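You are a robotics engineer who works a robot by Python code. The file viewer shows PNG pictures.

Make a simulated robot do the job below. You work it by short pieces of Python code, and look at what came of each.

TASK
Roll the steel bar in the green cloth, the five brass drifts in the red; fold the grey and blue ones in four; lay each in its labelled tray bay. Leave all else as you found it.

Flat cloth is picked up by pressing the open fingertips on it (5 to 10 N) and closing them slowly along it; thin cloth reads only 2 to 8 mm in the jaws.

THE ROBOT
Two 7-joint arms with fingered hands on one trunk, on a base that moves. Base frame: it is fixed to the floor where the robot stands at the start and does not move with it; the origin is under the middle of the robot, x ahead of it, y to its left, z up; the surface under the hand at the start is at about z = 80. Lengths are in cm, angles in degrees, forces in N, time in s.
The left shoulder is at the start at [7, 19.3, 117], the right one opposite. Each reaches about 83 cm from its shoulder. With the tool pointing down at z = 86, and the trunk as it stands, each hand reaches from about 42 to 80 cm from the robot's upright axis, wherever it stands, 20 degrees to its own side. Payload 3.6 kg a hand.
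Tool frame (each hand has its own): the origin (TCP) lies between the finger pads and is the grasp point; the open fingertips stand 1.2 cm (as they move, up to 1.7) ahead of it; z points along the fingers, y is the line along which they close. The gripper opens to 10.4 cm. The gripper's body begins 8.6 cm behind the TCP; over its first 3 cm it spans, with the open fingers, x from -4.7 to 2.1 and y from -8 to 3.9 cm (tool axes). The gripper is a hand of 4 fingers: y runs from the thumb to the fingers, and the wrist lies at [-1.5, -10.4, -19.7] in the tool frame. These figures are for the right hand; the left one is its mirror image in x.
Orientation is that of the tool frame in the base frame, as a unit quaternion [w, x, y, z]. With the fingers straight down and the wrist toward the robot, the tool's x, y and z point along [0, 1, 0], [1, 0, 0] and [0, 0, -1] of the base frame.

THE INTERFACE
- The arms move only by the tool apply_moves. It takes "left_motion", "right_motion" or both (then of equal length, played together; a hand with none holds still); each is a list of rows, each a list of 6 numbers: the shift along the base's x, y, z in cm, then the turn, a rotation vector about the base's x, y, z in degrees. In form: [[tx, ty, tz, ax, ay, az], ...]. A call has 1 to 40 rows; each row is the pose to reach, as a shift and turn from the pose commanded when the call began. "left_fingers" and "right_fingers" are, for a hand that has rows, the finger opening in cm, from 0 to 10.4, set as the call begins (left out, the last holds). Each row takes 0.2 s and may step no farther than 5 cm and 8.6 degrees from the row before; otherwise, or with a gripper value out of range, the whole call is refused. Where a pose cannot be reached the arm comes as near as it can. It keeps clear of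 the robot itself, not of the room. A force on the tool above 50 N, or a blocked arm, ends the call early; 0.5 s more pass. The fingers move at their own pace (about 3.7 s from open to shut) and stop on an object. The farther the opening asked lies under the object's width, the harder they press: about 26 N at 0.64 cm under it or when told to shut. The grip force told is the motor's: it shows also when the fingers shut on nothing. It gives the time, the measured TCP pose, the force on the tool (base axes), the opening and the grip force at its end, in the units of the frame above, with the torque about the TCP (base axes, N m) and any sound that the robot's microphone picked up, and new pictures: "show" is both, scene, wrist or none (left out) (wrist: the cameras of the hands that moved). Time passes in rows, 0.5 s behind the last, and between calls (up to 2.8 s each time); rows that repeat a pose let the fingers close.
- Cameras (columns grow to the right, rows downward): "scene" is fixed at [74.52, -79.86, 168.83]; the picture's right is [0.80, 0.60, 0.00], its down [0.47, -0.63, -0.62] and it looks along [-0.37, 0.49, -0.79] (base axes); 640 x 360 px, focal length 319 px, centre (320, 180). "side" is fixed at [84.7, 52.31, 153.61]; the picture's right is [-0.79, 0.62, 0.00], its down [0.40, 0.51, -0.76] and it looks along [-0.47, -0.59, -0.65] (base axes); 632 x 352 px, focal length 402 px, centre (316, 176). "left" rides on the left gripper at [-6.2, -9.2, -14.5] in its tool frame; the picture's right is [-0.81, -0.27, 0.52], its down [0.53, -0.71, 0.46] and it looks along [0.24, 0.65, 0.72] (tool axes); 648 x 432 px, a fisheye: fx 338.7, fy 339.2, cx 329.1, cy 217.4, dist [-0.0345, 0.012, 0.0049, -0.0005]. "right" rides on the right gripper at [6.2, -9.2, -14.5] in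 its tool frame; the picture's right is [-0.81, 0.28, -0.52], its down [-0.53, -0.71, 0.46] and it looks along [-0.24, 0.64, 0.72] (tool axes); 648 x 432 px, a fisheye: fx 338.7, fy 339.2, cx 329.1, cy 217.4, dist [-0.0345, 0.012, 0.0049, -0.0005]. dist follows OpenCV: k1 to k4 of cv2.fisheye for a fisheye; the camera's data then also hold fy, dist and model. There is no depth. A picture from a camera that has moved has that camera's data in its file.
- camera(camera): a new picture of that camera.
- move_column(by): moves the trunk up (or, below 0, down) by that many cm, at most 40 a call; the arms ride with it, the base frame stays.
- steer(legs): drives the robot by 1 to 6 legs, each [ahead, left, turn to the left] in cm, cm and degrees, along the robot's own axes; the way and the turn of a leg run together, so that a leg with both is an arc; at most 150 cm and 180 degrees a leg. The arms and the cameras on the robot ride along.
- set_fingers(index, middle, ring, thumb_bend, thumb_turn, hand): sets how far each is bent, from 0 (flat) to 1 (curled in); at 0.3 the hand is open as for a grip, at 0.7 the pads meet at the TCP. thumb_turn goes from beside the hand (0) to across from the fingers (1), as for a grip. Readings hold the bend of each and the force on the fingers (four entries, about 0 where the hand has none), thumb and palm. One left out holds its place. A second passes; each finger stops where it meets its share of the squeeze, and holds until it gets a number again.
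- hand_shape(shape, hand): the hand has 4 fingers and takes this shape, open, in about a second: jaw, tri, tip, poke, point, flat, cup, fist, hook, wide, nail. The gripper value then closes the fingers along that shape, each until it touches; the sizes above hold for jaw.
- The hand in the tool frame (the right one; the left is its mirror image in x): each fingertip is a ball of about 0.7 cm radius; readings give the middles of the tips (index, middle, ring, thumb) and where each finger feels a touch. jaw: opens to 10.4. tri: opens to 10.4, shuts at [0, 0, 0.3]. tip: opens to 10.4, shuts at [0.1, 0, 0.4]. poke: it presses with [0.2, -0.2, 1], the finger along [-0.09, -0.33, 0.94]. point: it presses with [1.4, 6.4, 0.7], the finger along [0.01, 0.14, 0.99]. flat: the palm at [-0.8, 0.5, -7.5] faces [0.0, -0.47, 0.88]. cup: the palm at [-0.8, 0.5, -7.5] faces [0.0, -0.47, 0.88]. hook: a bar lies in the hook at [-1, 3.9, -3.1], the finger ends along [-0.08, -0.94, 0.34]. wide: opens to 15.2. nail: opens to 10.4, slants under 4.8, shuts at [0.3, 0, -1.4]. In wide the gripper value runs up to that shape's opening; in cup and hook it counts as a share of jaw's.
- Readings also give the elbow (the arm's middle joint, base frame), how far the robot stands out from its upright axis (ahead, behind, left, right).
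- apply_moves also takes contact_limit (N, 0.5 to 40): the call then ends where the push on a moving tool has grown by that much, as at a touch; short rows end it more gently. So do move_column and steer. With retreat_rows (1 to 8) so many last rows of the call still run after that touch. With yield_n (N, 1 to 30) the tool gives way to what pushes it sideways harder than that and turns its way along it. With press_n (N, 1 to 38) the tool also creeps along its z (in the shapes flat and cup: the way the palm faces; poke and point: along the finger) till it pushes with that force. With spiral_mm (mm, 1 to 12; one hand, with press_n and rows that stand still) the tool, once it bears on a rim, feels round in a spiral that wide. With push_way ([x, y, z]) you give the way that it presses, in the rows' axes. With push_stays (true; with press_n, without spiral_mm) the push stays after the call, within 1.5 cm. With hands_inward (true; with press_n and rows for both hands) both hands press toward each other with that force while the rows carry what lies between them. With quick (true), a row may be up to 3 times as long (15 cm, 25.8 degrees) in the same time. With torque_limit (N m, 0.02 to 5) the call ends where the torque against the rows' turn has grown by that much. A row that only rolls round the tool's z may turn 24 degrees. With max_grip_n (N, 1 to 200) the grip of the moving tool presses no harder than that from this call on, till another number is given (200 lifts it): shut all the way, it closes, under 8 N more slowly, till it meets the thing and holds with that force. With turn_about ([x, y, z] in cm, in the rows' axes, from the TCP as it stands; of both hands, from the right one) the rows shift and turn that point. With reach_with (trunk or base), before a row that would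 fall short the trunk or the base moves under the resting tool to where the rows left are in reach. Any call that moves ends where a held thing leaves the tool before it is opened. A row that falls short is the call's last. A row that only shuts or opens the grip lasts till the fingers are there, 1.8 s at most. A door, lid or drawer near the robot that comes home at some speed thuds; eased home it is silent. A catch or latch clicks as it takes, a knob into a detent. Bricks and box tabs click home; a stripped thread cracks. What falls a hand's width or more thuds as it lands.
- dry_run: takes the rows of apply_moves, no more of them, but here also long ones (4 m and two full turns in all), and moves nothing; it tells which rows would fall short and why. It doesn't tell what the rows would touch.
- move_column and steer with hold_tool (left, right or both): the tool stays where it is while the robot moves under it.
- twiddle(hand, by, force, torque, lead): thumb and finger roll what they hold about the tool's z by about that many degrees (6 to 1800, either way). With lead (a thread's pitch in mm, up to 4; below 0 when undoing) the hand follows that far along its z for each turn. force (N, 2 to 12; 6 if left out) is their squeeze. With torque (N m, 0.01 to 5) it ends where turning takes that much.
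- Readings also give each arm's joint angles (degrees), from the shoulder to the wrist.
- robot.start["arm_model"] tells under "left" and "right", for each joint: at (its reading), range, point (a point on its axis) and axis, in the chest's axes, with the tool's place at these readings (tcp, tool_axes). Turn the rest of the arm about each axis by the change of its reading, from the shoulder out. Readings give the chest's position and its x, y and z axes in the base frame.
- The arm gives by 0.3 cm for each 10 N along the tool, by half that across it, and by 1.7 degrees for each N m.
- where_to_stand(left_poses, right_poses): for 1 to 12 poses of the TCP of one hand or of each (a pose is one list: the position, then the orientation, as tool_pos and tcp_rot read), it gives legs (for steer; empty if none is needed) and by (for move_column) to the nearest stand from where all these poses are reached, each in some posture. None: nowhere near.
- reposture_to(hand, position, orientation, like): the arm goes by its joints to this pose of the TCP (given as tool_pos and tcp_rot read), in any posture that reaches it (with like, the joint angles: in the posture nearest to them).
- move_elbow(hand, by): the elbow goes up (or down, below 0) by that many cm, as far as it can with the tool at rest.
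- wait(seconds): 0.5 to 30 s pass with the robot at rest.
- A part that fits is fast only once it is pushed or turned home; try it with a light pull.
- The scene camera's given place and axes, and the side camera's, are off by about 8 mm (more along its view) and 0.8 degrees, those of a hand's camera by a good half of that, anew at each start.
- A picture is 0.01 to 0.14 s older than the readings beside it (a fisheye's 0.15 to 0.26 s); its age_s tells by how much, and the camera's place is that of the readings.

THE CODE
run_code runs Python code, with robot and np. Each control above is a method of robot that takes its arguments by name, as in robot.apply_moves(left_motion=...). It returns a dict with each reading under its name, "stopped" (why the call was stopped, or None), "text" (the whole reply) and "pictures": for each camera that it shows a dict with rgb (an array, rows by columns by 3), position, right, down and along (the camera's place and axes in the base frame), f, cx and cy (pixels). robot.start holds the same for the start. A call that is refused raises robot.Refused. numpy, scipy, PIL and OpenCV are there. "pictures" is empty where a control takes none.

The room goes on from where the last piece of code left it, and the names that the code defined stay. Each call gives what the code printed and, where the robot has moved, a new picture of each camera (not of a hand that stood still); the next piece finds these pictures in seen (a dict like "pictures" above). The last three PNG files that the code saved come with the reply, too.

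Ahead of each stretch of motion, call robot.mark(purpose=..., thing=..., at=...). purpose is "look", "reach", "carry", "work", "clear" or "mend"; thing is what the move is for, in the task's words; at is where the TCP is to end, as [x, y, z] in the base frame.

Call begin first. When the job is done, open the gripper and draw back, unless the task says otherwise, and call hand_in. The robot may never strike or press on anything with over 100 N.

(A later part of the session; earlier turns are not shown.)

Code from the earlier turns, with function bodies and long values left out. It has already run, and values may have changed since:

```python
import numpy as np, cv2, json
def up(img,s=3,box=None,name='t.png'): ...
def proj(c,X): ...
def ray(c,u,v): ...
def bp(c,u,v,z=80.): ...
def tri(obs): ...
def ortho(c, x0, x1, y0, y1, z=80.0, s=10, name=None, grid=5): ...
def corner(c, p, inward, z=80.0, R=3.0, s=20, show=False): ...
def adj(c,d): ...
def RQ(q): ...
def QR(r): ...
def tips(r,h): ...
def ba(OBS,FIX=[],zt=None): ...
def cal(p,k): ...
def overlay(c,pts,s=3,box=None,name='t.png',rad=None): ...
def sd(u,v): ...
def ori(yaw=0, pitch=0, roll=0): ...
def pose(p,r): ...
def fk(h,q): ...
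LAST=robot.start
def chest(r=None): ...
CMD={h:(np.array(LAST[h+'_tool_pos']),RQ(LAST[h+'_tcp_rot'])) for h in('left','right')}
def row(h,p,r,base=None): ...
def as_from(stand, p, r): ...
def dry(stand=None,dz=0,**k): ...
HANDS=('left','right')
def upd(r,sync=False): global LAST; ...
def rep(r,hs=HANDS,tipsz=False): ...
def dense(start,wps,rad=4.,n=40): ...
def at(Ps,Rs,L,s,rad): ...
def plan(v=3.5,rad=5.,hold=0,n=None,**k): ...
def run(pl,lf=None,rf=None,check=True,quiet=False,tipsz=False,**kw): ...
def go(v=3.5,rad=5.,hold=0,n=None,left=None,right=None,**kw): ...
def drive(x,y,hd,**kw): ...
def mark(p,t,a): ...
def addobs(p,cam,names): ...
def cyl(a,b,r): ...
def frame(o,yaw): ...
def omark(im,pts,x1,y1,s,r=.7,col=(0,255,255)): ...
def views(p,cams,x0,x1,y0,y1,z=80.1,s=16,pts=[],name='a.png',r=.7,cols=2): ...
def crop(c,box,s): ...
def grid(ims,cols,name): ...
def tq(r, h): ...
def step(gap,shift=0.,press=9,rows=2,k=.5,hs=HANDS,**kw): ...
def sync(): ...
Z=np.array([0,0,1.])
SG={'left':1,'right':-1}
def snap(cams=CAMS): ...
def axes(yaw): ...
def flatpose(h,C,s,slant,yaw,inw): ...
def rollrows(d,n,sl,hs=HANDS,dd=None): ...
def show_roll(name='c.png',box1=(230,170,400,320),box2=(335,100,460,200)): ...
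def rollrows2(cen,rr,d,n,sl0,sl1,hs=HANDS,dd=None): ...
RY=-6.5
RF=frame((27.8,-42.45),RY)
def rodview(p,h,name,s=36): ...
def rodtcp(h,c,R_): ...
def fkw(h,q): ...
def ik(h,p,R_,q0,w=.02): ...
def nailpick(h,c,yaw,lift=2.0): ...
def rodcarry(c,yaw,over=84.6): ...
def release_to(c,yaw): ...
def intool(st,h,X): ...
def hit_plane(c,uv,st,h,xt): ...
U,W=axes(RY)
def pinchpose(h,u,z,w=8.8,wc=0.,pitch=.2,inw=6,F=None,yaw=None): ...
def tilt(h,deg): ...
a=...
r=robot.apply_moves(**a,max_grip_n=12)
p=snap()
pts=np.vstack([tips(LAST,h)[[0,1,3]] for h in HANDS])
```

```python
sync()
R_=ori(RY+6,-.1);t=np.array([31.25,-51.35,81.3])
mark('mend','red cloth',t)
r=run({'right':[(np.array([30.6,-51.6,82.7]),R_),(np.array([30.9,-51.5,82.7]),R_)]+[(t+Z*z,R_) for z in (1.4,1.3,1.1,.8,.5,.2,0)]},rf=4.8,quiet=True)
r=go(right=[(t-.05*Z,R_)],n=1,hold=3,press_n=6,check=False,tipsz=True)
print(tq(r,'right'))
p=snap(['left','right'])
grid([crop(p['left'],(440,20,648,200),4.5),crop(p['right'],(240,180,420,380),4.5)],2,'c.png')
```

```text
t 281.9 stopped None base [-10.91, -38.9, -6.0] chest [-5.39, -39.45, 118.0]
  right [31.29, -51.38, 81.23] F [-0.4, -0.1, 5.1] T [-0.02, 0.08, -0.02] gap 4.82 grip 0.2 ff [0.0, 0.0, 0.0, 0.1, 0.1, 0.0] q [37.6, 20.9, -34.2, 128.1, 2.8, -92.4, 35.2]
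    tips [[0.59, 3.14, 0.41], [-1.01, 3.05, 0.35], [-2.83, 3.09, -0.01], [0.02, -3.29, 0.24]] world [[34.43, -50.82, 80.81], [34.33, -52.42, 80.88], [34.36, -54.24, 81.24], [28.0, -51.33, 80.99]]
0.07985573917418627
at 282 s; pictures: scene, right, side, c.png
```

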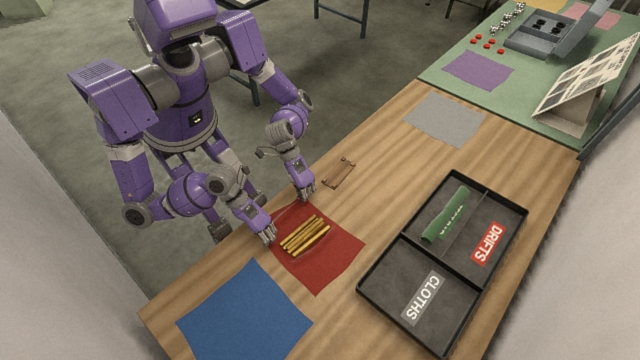

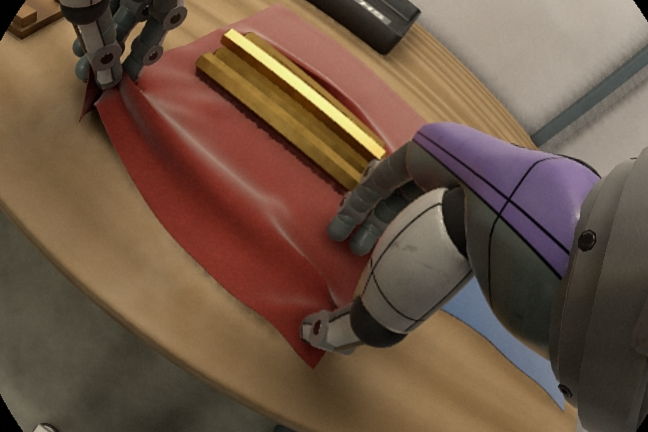

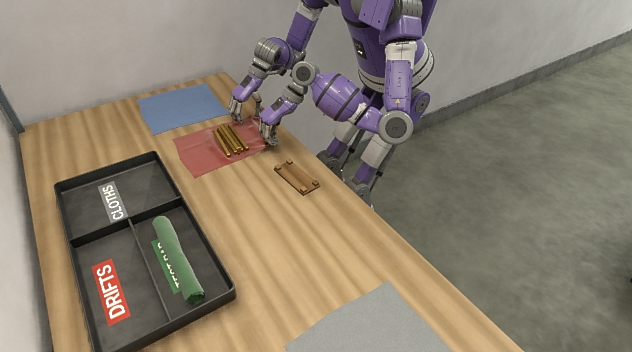

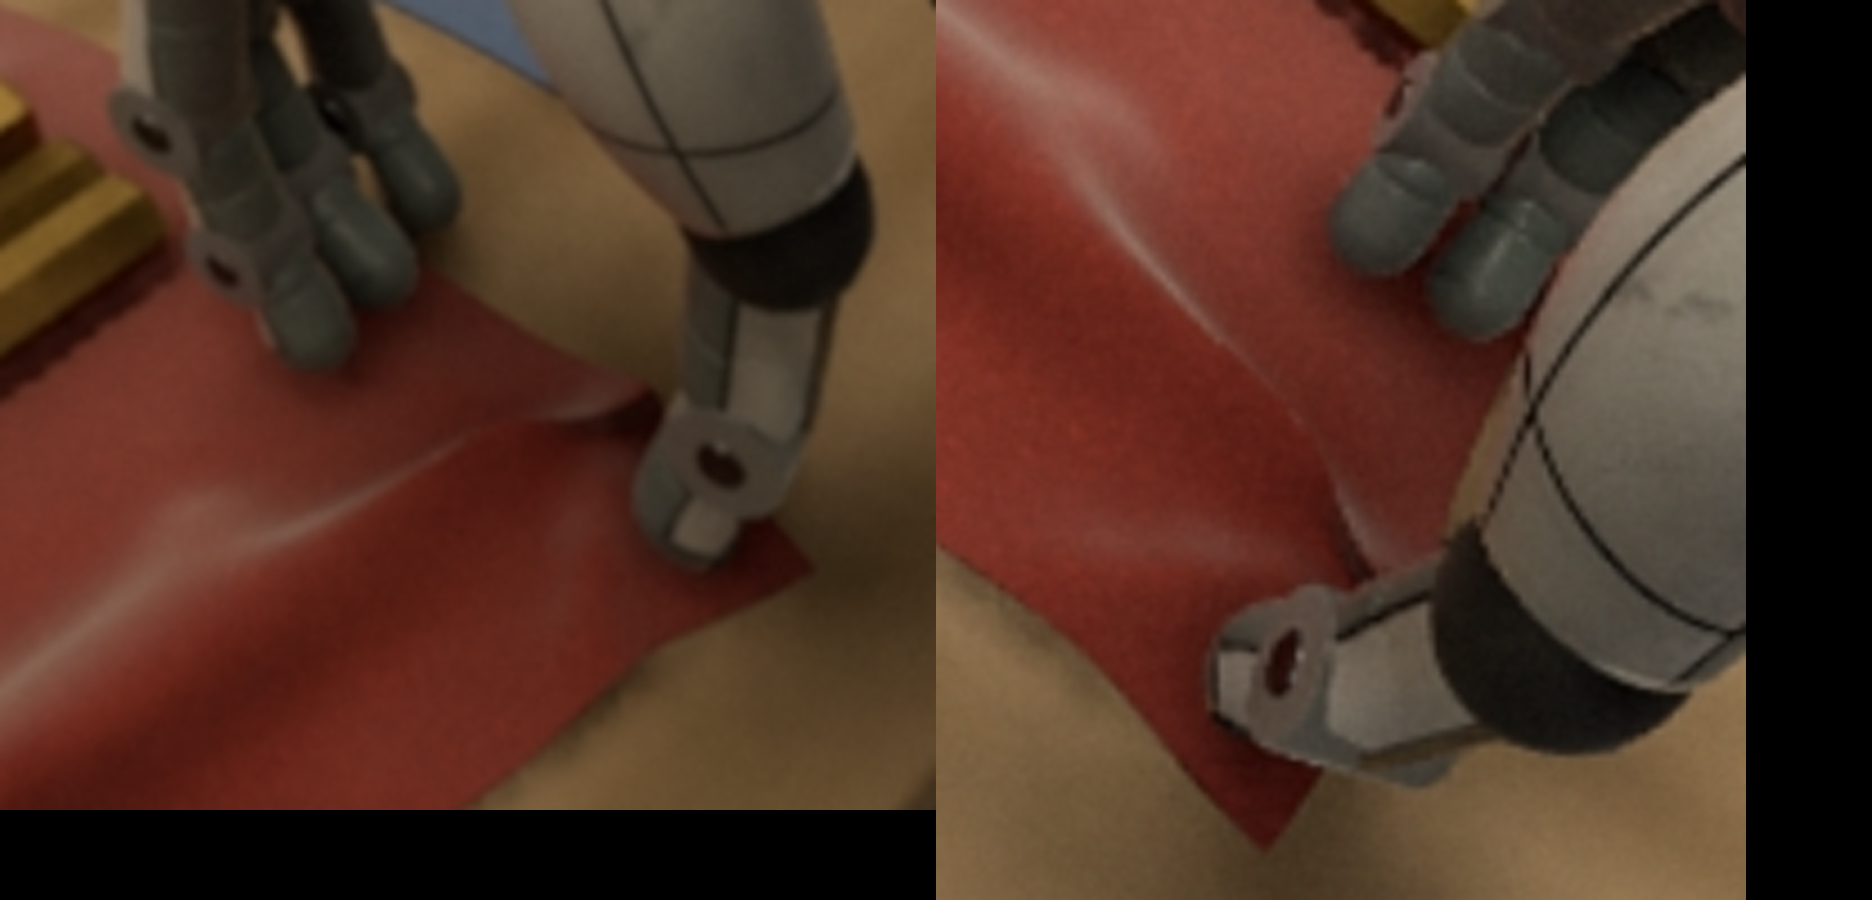

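```python
a={'right_motion':[[0,0,0,*tilt('right',.2)] for i in range(11)]}
r=robot.apply_moves(**a,press_n=6,right_fingers=0,max_grip_n=13);upd(r,True);rep(r,tipsz=True)
print([tq(r,h) for h in HANDS])
p=snap(['left','right'])
grid([crop(p['left'],(440,20,648,200),4.5),crop(p['right'],(240,180,420,380),4.5)],2,'c.png')
```

```text
t 284.6 stopped None base [-10.91, -38.9, -6.0] chest [-5.42, -39.44, 118.01]
  left [32.3, -34.13, 82.7] F [0.3, 0.3, -0.2] T [-0.04, 0.02, -0.02] gap 0.0 grip 12.0 ff [0.0, 0.0, 0.0, 0.1, 0.0, 0.0] q [44.8, 31.5, -41.4, 131.6, 11.0, -92.9, 45.7]
    tips [[-0.59, 2.18, 0.4], [1.11, 0.26, 0.31], [2.81, 0.79, 0.03], [-0.34, 0.86, 0.09]] world [[34.3, -35.17, 82.29], [32.79, -33.1, 82.39], [33.67, -31.55, 82.66], [33.07, -34.65, 82.61]]
  right [31.19, -51.27, 81.31] F [-2.0, 0.5, 7.0] T [0.0, 0.07, -0.01] gap 0.32 grip 5.4 ff [0.0, 0.0, 0.0, 0.0, 1.8, 0.0] q [37.7, 20.8, -34.1, 128.2, 3.2, -92.7, 35.2]
    tips [[0.64, 2.71, 0.4], [-1.14, 1.02, 0.34], [-2.78, 0.0, 0.11], [-0.11, -0.46, 0.38]] world [[33.9, -50.65, 80.89], [32.2, -52.42, 80.96], [31.17, -54.05, 81.2], [30.73, -51.38, 80.93]]
[0.011026555663891591, 0.06998356554626305]
at 285 s; pictures: scene, right, side, c.png
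```

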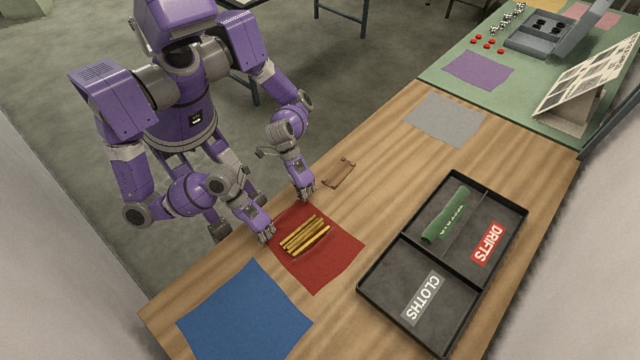

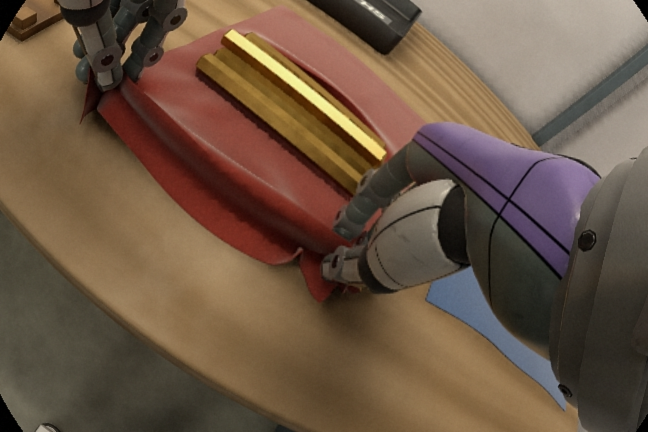

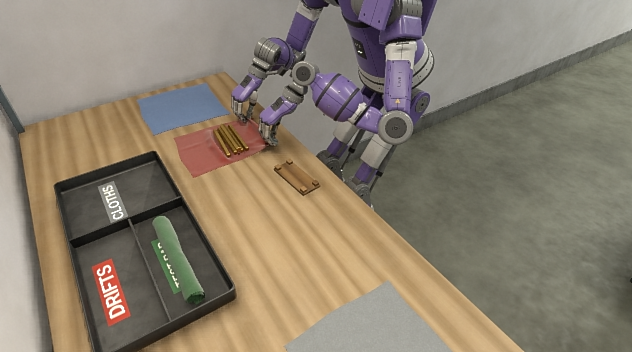

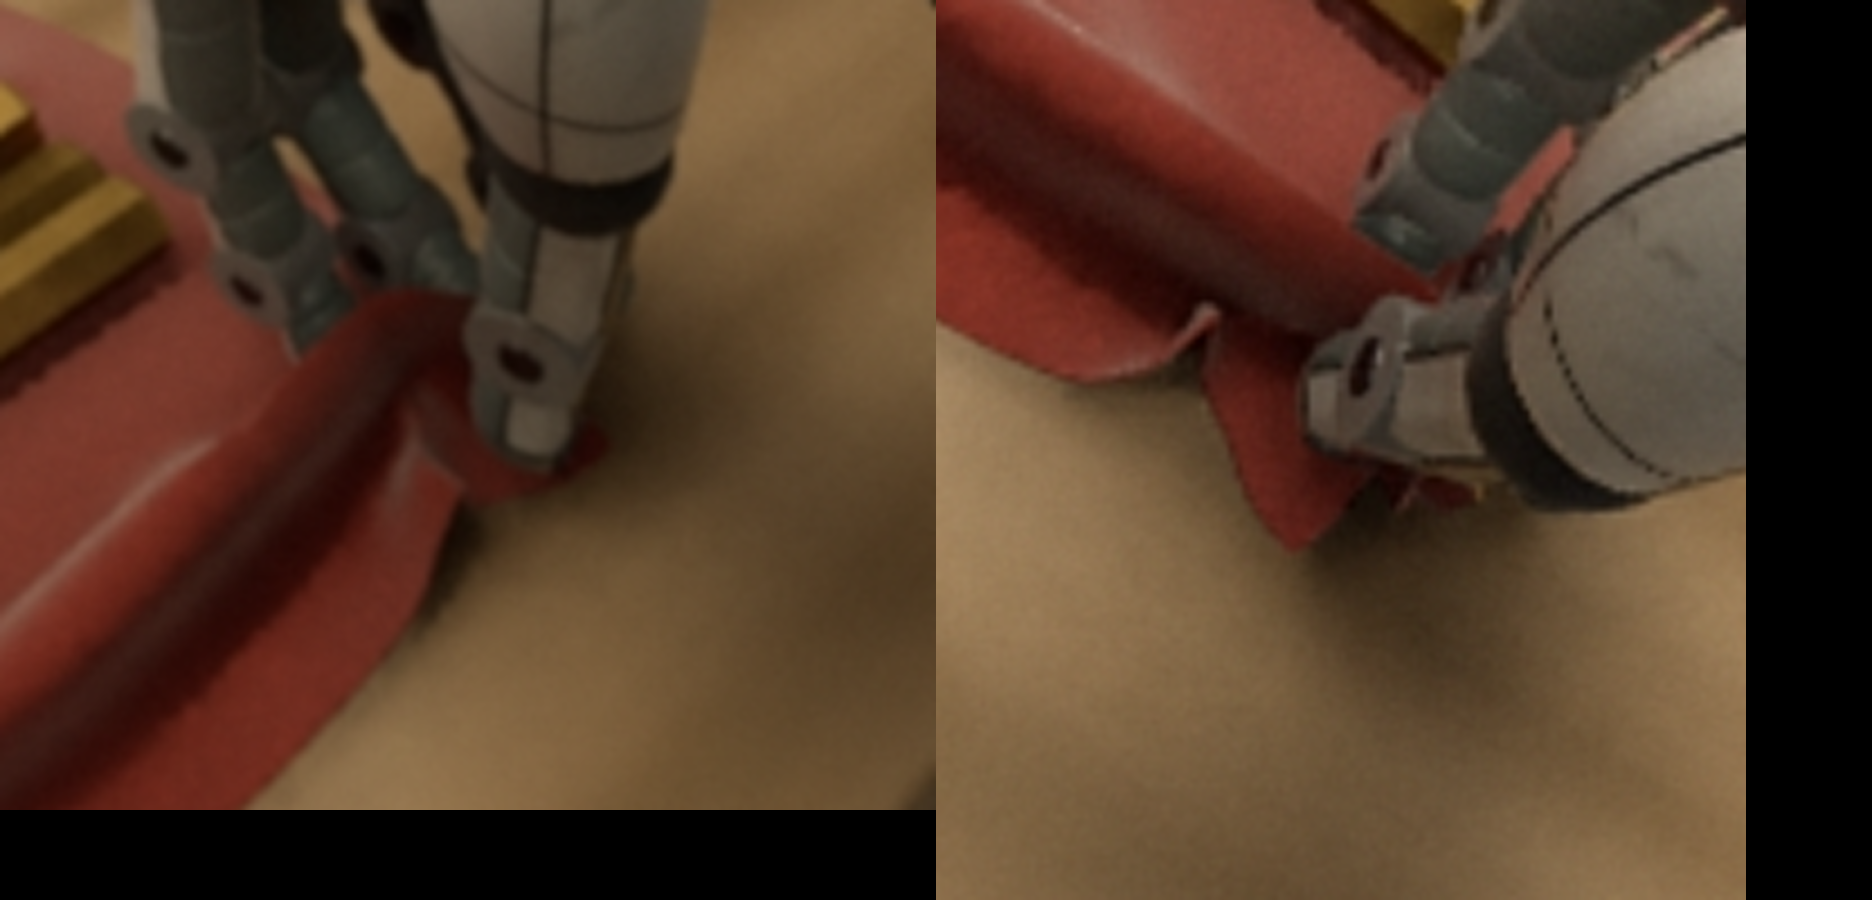

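```python
r=robot.apply_moves(right_motion=[[0]*6]*3,press_n=4,max_grip_n=12);upd(r,True);rep(r,['right'],tipsz=True)
mark('work','red cloth',RF(21,-8.8,81.6))
a={'right_motion':[[*(U*du+Z*dz),0,0,0] for du,dz in ((0,.2),(.05,.45),(.1,.7),(.2,1.1),(.3,1.5),(.3,1.6))]}
r=robot.apply_moves(**a);upd(r,True);rep(r,tipsz=True)
p=snap()
grid([crop(p['left'],(220,0,648,400),2.2),crop(p['right'],(0,0,428,400),2.2)],2,'c.png')
```

```text
t 285.9 stopped None base [-10.91, -38.9, -6.0] chest [-5.36, -39.45, 118.0]
  right [31.31, -51.34, 81.22] F [0.7, 0.8, 4.1] T [-0.08, -0.11, -0.04] gap 0.29 grip 12.1 ff [0.1, 0.1, 0.0, 0.0, 0.1, 0.1] q [37.6, 20.9, -34.1, 128.1, 3.0, -92.3, 35.2]
    tips [[0.55, 1.91, 0.36], [-1.1, 0.8, 0.37], [-2.82, 0.96, -0.04], [0.21, 0.49, 0.1]] world [[33.22, -50.81, 80.85], [32.1, -52.45, 80.85], [32.25, -54.17, 81.26], [31.8, -51.13, 81.12]]
t 287.3 stopped None base [-10.91, -38.9, -6.0] chest [-5.35, -39.46, 118.0]
  left [32.35, -34.14, 82.68] F [0.3, 0.2, -0.1] T [-0.03, 0.01, -0.02] gap 0.0 grip 11.7 ff [0.0, 0.0, 0.0, 0.1, 0.0, 0.1] q [44.8, 31.5, -41.4, 131.6, 11.0, -92.9, 45.7]
    tips [[-0.59, 2.18, 0.4], [1.11, 0.26, 0.31], [2.81, 0.79, 0.03], [-0.34, 0.86, 0.09]] world [[34.35, -35.18, 82.26], [32.84, -33.11, 82.37], [33.72, -31.56, 82.65], [33.12, -34.66, 82.58]]
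  right [31.53, -51.36, 82.58] F [-0.1, 0.4, -0.1] T [-0.03, -0.02, -0.02] gap 0.25 grip 11.8 ff [0.0, 0.0, 0.0, 0.0, 0.1, 0.1] q [39.3, 20.2, -33.4, 129.1, 4.2, -95.3, 34.6]
    tips [[0.55, 1.91, 0.36], [-1.1, 0.8, 0.37], [-2.82, 0.96, -0.04], [0.21, 0.49, 0.1]] world [[33.44, -50.83, 82.2], [32.32, -52.47, 82.2], [32.47, -54.19, 82.61], [32.02, -51.15, 82.48]]
at 287 s; pictures: scene, right, side, c.png
```

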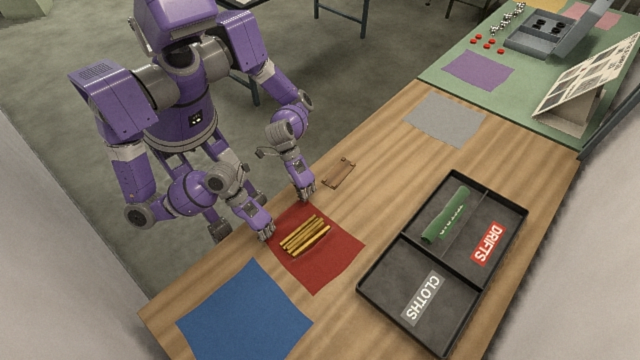

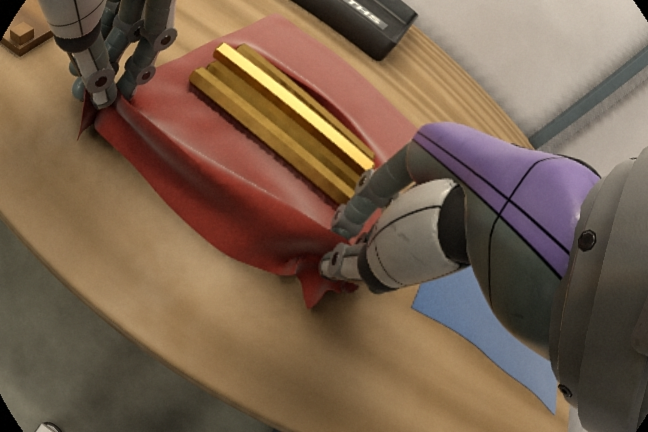

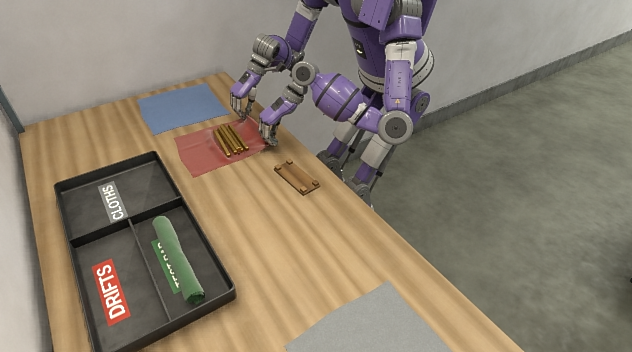

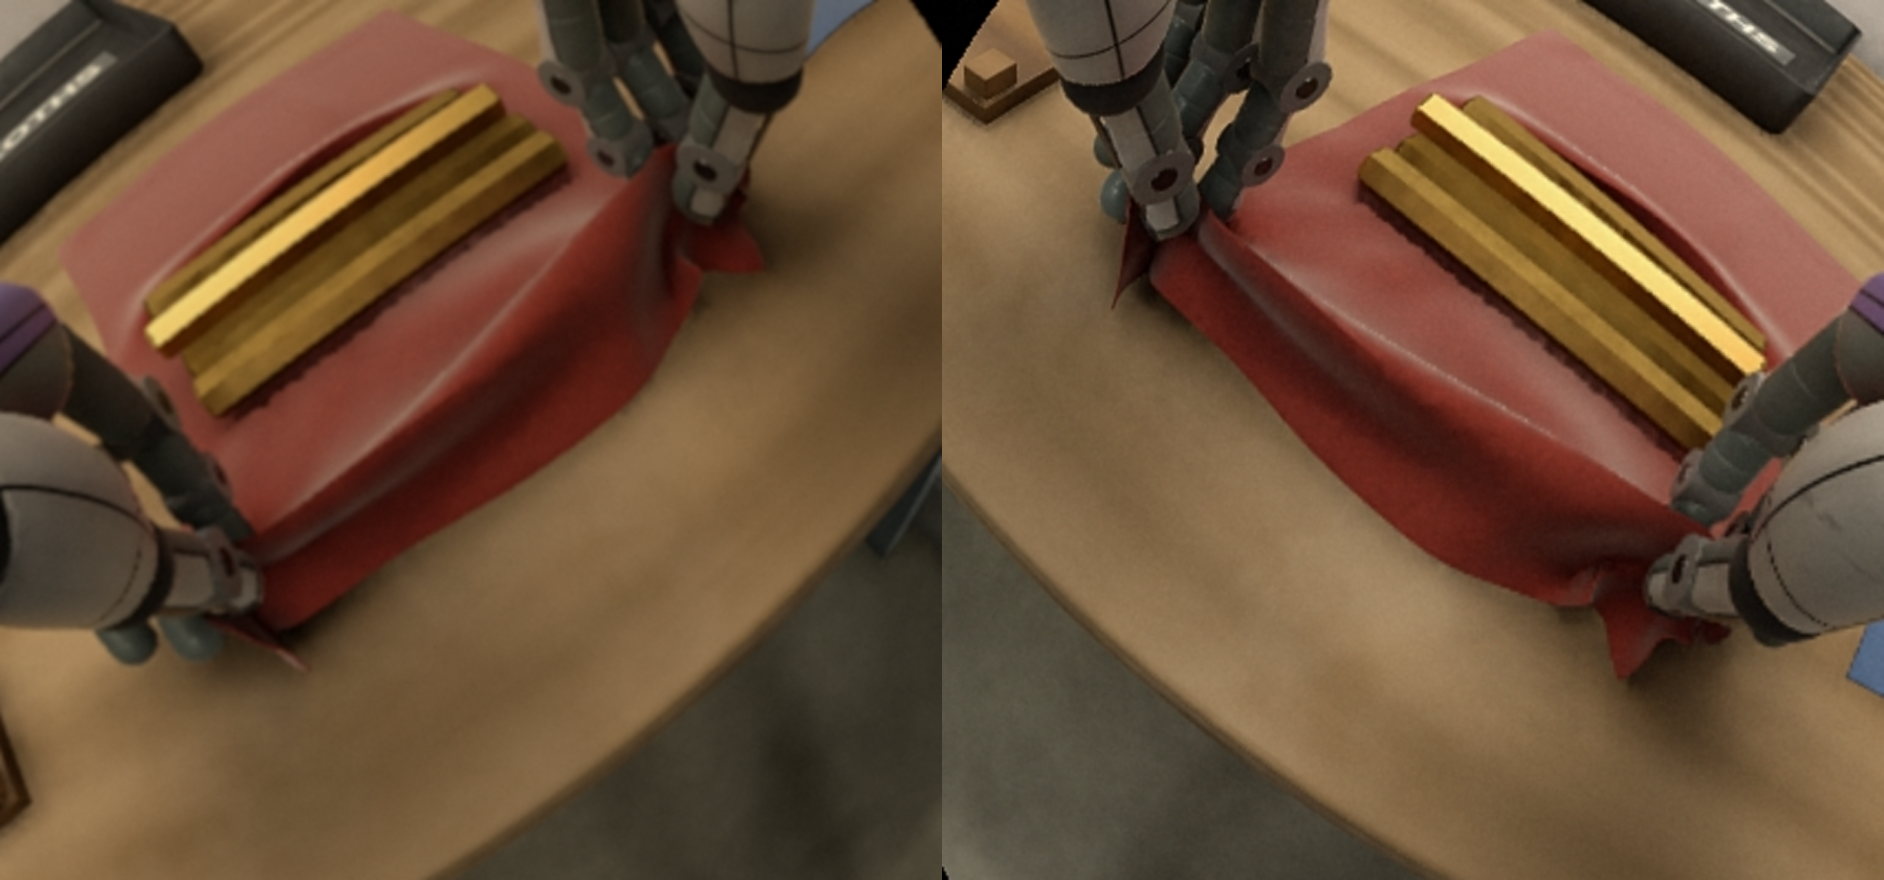

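```python
def uw(p,F=None,yaw=None):
    F=F or RF;U_,W_=axes(RY if yaw is None else yaw);d=np.array(p)-F(0,0,0);return np.array([d@U_,d@W_,p[2]])
sync()
PO={h:CMD[h][1].inv().apply(tips(LAST,h)[[0,3]].mean(0)-CMD[h][0]) for h in HANDS}
print({h:uw(CMD[h][0]+CMD[h][1].apply(PO[h])) for h in HANDS})
def pp(h,u,w,z,pitch=0,inw=6):
    R_=ori(RY-inw*SG[h],pitch);return RF(u,w,z)-R_.apply(PO[h]),R_
WW={'left':8.3,'right':-8.8};DU={'left':0,'right':.4}
mark('work','red cloth',RF(20,0,81.6))
r=go(**{h:[pp(h,u+DU[h],WW[h],z-DU[h]) for u,z in ((7.6,85.4),(10.2,87.0),(12.6,87.6),(14.2,87.6))] for h in HANDS},v=1.1,rad=2,tipsz=True)
p=snap()
grid([crop(p['left'],(220,0,648,400),2.2),crop(p['right'],(0,0,428,400),2.2)],2,'c.png')
grid([crop(p['side'],(160,90,300,190),6.5),crop(p['scene'],(250,170,380,300),5)],2,'d.png')
```

```text
{'left': array([ 5.04305231,  8.15474413, 82.42378915]), 'right': array([ 5.86626497, -7.92706518, 82.33981109])}
t 290.4 stopped None base [-10.91, -38.9, -6.0] chest [-5.35, -39.46, 118.0]
  left [41.47, -35.07, 87.87] F [-0.2, -2.7, -0.5] T [-0.03, 0.02, -0.05] gap 0.0 grip 12.4 ff [0.0, 0.0, 0.0, 0.0, 0.0, 0.1] q [60.0, 25.2, -36.6, 117.4, 20.1, -94.7, 38.0]
    tips [[-0.59, 2.18, 0.4], [1.11, 0.26, 0.31], [2.81, 0.79, 0.03], [-0.34, 0.86, 0.09]] world [[43.47, -36.12, 87.47], [41.96, -34.04, 87.56], [42.85, -32.5, 87.83], [42.24, -35.59, 87.78]]
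  right [40.1, -53.12, 87.44] F [-0.8, 3.8, -0.8] T [-0.05, -0.05, 0.02] gap 0.25 grip 11.4 ff [0.1, 0.0, 0.1, 0.0, 0.0, 0.0] q [54.5, 16.2, -28.4, 116.0, 11.9, -97.0, 28.5]
    tips [[0.59, 2.05, 0.41], [-1.08, 0.66, 0.4], [-2.82, 0.96, -0.04], [0.31, 0.49, 0.1]] world [[42.15, -52.54, 87.04], [40.76, -54.2, 87.04], [41.04, -55.95, 87.48], [40.59, -52.81, 87.34]]
at 290 s; pictures: scene, right, left, side, c.png, d.png
```

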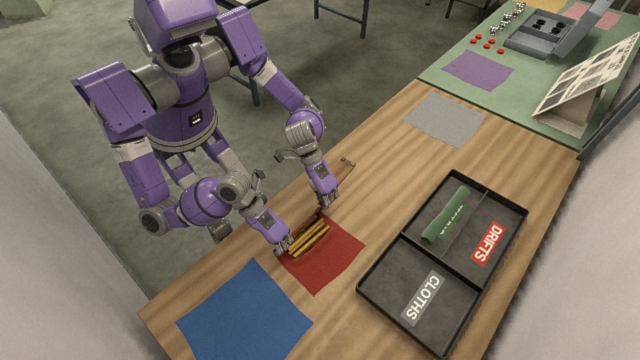

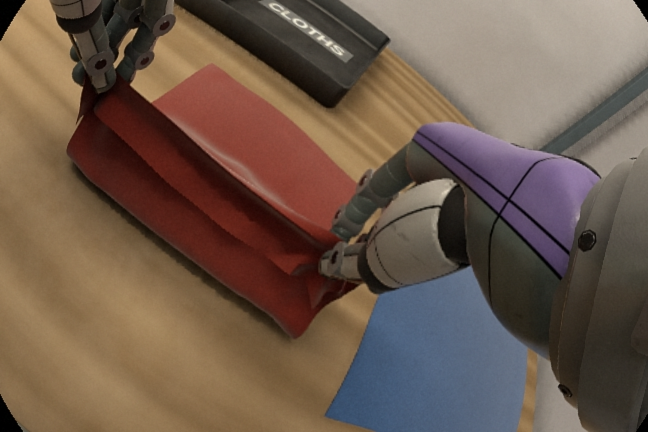

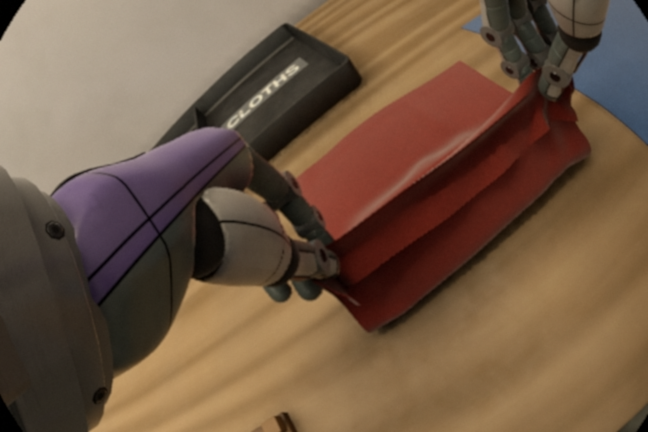

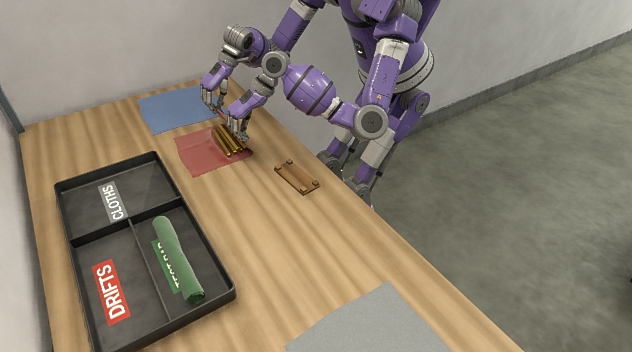

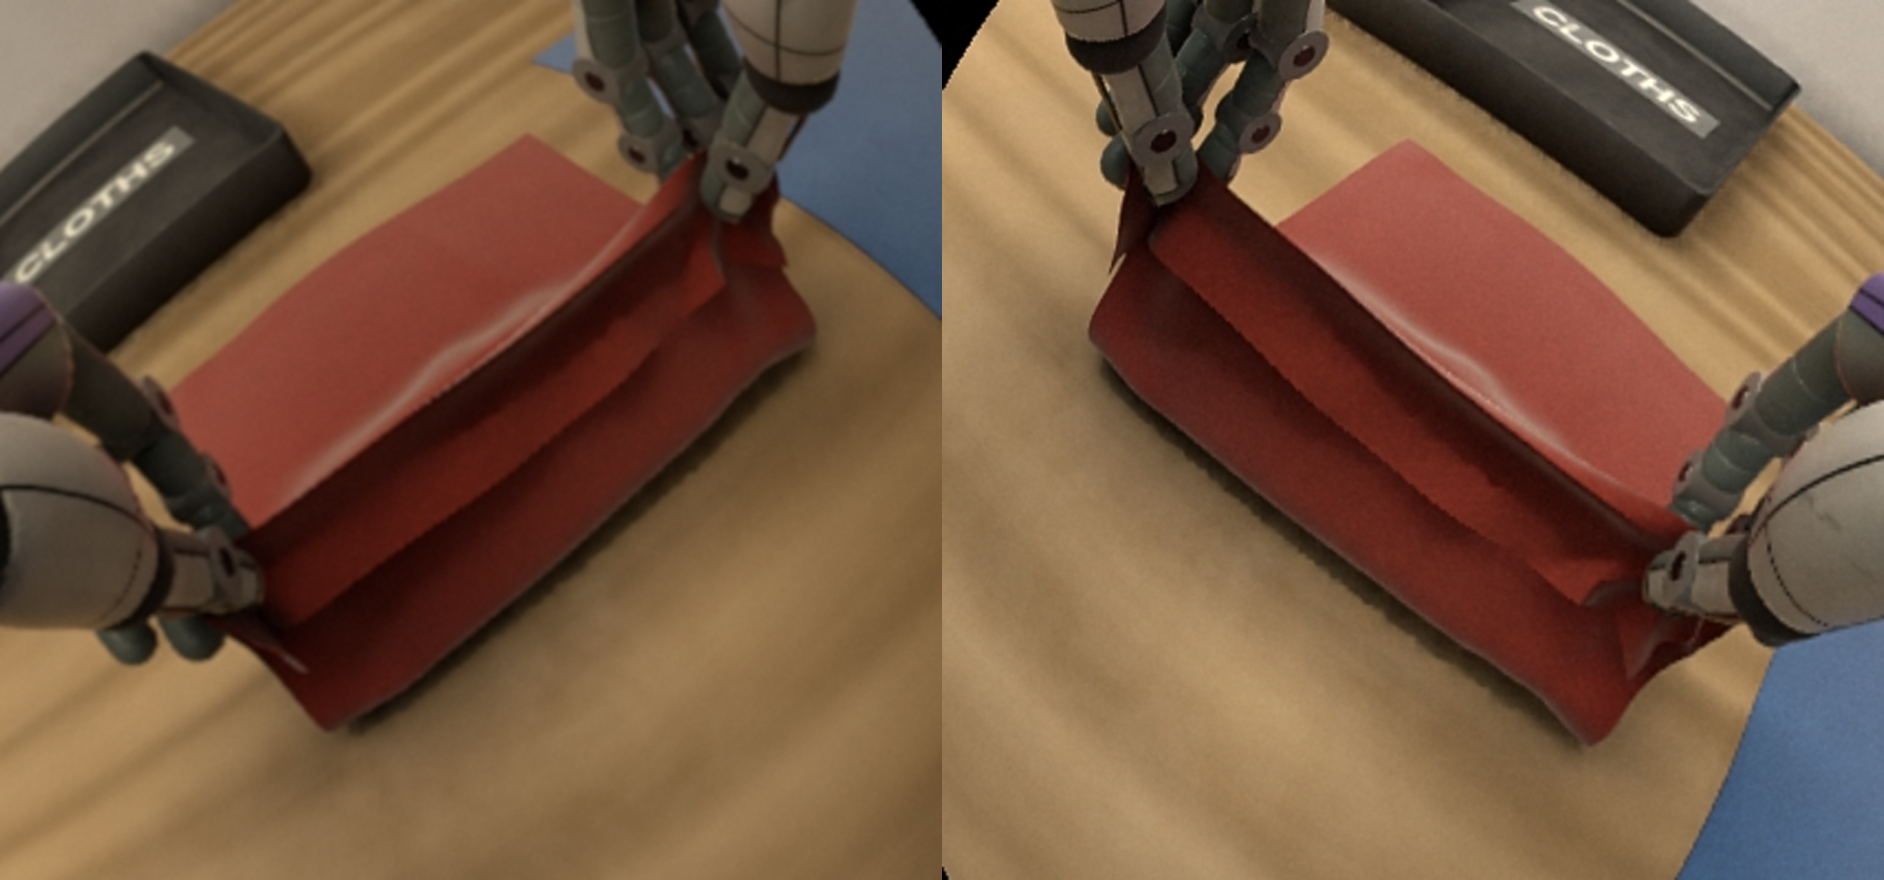

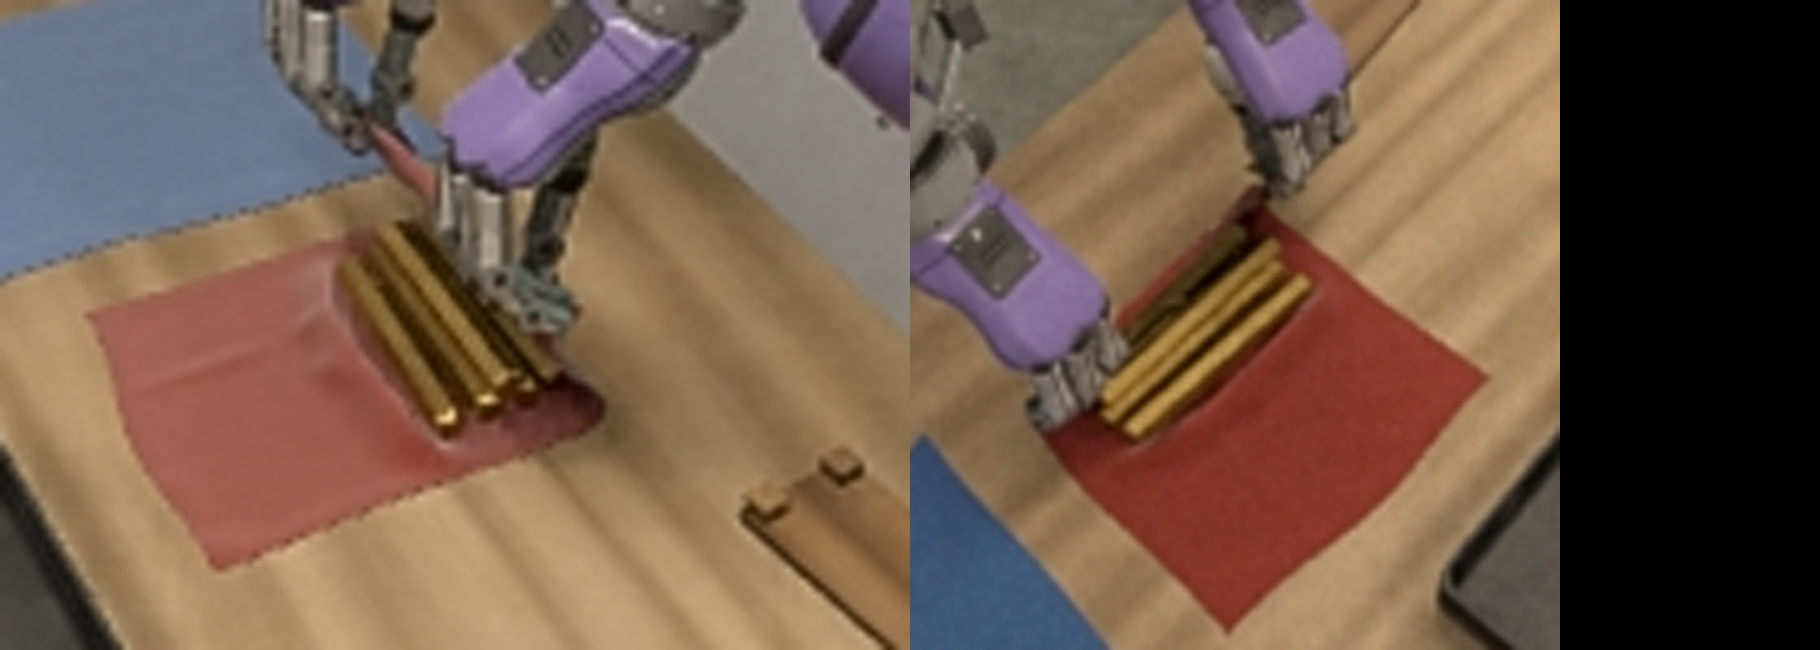

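```python
WW={'left':8.1,'right':-8.6}
r=go(**{h:[pp(h,u+DU[h],WW[h],z-DU[h]*.6) for u,z in ((15.4,88.3),(17.3,87.9))] for h in HANDS},v=.7,rad=1)
def look2():
    p=snap()
    grid([crop(p['left'],(220,0,648,400),2.),crop(p['right'],(0,0,428,400),2.)],2,'c.png')
    grid([crop(p['side'],(160,100,290,190),7),crop(p['scene'],(255,190,375,300),6)],2,'d.png');return p
p=look2()
```

```text
t 292.3 stopped None base [-10.91, -38.9, -6.0] chest [-5.35, -39.46, 118.0]
  left [44.53, -35.6, 88.15] F [0.0, -0.6, -0.1] T [-0.02, 0.02, -0.01] gap 0.0 grip 12.0 ff [0.0, 0.0, 0.0, 0.1, 0.0, 0.0] q [63.7, 23.0, -36.5, 110.3, 20.8, -92.4, 35.6]
  right [43.18, -53.37, 87.92] F [-0.7, 1.5, -0.6] T [-0.04, -0.03, 0.0] gap 0.25 grip 12.0 ff [0.0, 0.0, 0.0, 0.0, 0.0, 0.0] q [58.8, 14.6, -28.0, 109.2, 12.6, -94.8, 26.9]
at 292 s; pictures: scene, right, left, side, c.png, d.png
```

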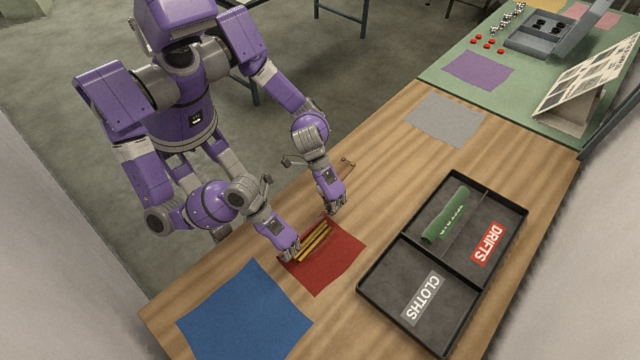

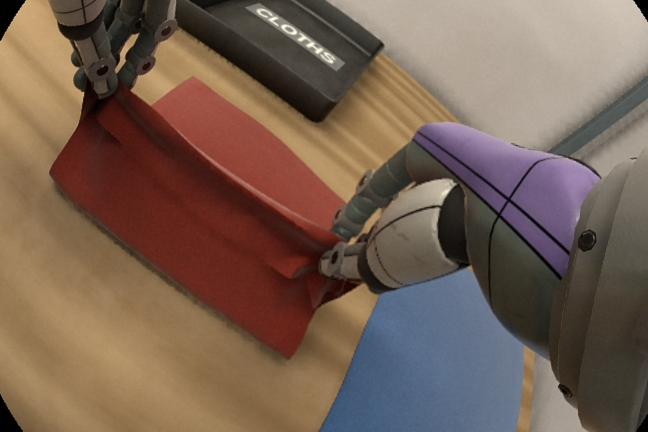

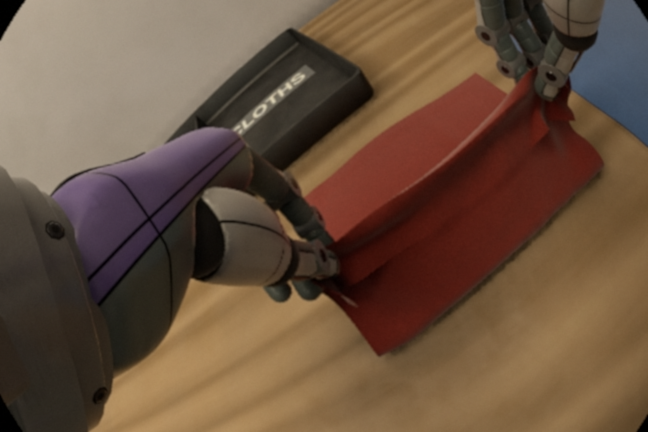

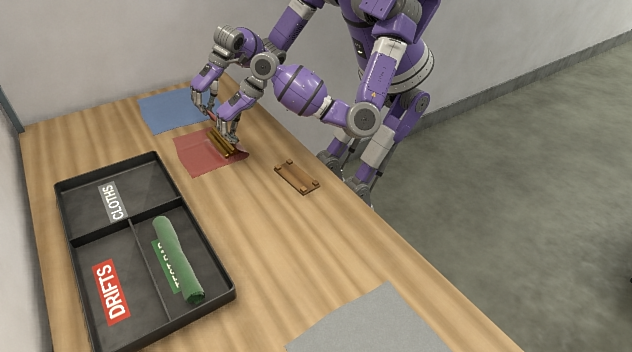

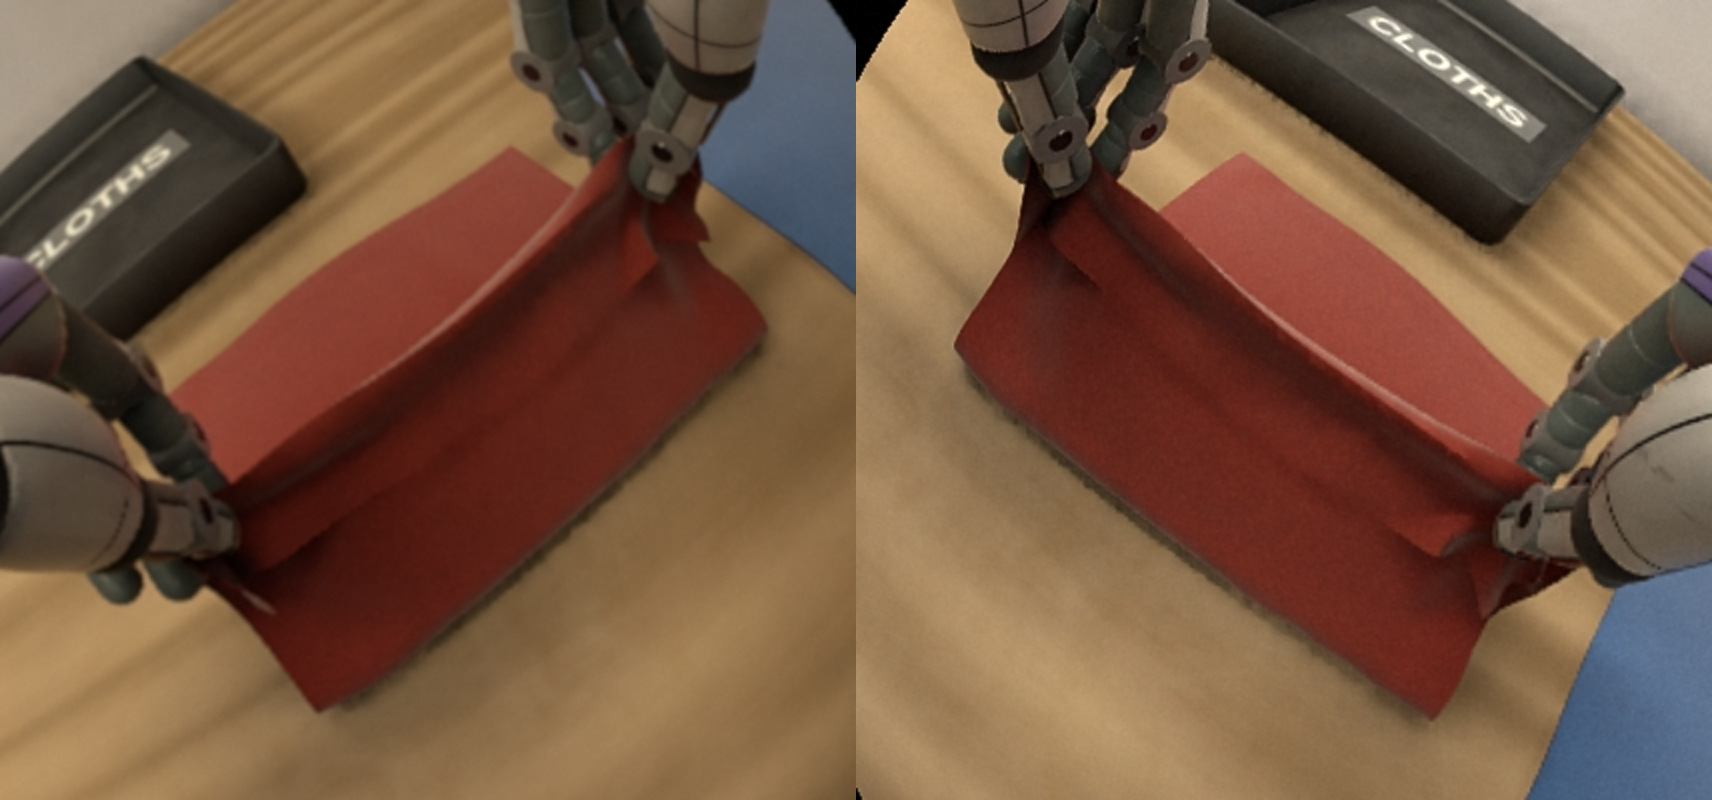

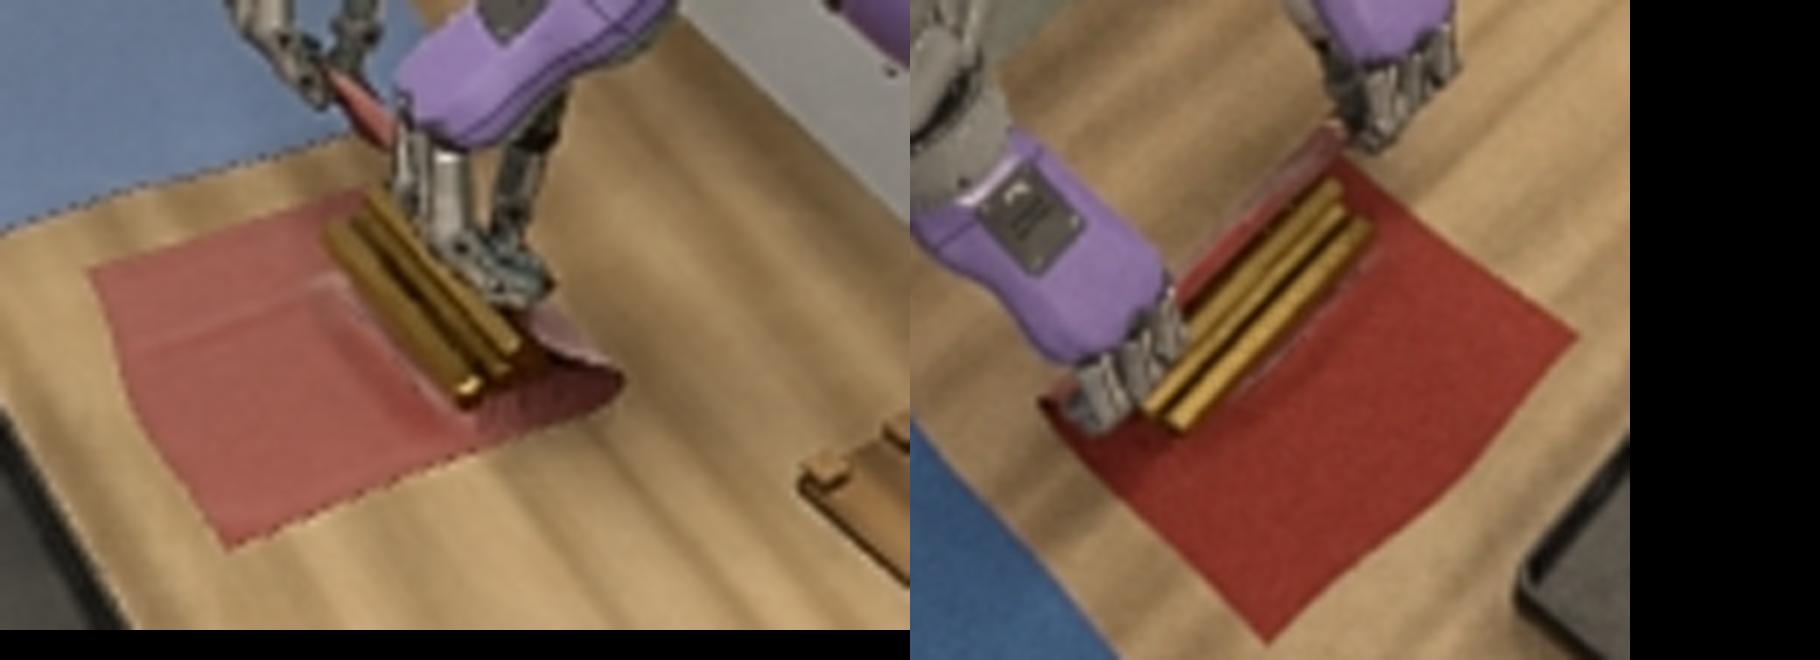

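```python
def uviews(p,cams,u0,u1,w0,w1,z,s=26,name='w.png',cols=2,F=None,yaw=None,step=2,pts=[]):
    F=F or RF;yaw=RY if yaw is None else yaw;U_,W_=axes(yaw);o=F(0,0,z)
    us=u1-(np.arange(int((u1-u0)*s))+.5)/s;ws=w1-(np.arange(int((w1-w0)*s))+.5)/s
    P=o+us[:,None,None]*U_+ws[None,:,None]*W_;ims=[]
    for k in cams:
        c=cal(p,k);uv=np.array(proj(c,P.reshape(-1,3))).astype(np.float32)
        if uv.shape[0]==2: uv=uv.T
        uv=uv.reshape(len(us),len(ws),2)
        im=cv2.remap(c['rgb'],uv[...,0],uv[...,1],cv2.INTER_CUBIC);g=im.copy()
        for u in range(int(np.ceil(u0/step))*step,int(u1)+1,step):
            y=int((u1-u)*s);cv2.line(g,(0,y),(g.shape[1],y),(255,255,255),1);cv2.putText(im,str(u),(1,y-2),0,.45,(255,255,0),1);cv2.putText(g,str(u),(1,y-2),0,.45,(255,255,0),1)
        for w in range(int(np.ceil(w0/step))*step,int(w1)+1,step):
            x=int((w1-w)*s);cv2.line(g,(x,0),(x,g.shape[0]),(255,255,255),1);cv2.putText(im,str(w),(x+2,12),0,.45,(255,255,0),1);cv2.putText(g,str(w),(x+2,12),0,.45,(255,255,0),1)
        im=cv2.addWeighted(im,.82,g,.18,0)
        for q in pts:
            q=uw(q,F,yaw);cv2.circle(im,(int((w1-q[1])*s),int((u1-q[0])*s)),5,(0,255,255),1)
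        ims.append(im)
    grid(ims,cols,name)
uviews(p,['left','right','scene','side'],6,34,-16,16,80.7,s=24)
```

```text
at 292 s; pictures: w.png
```

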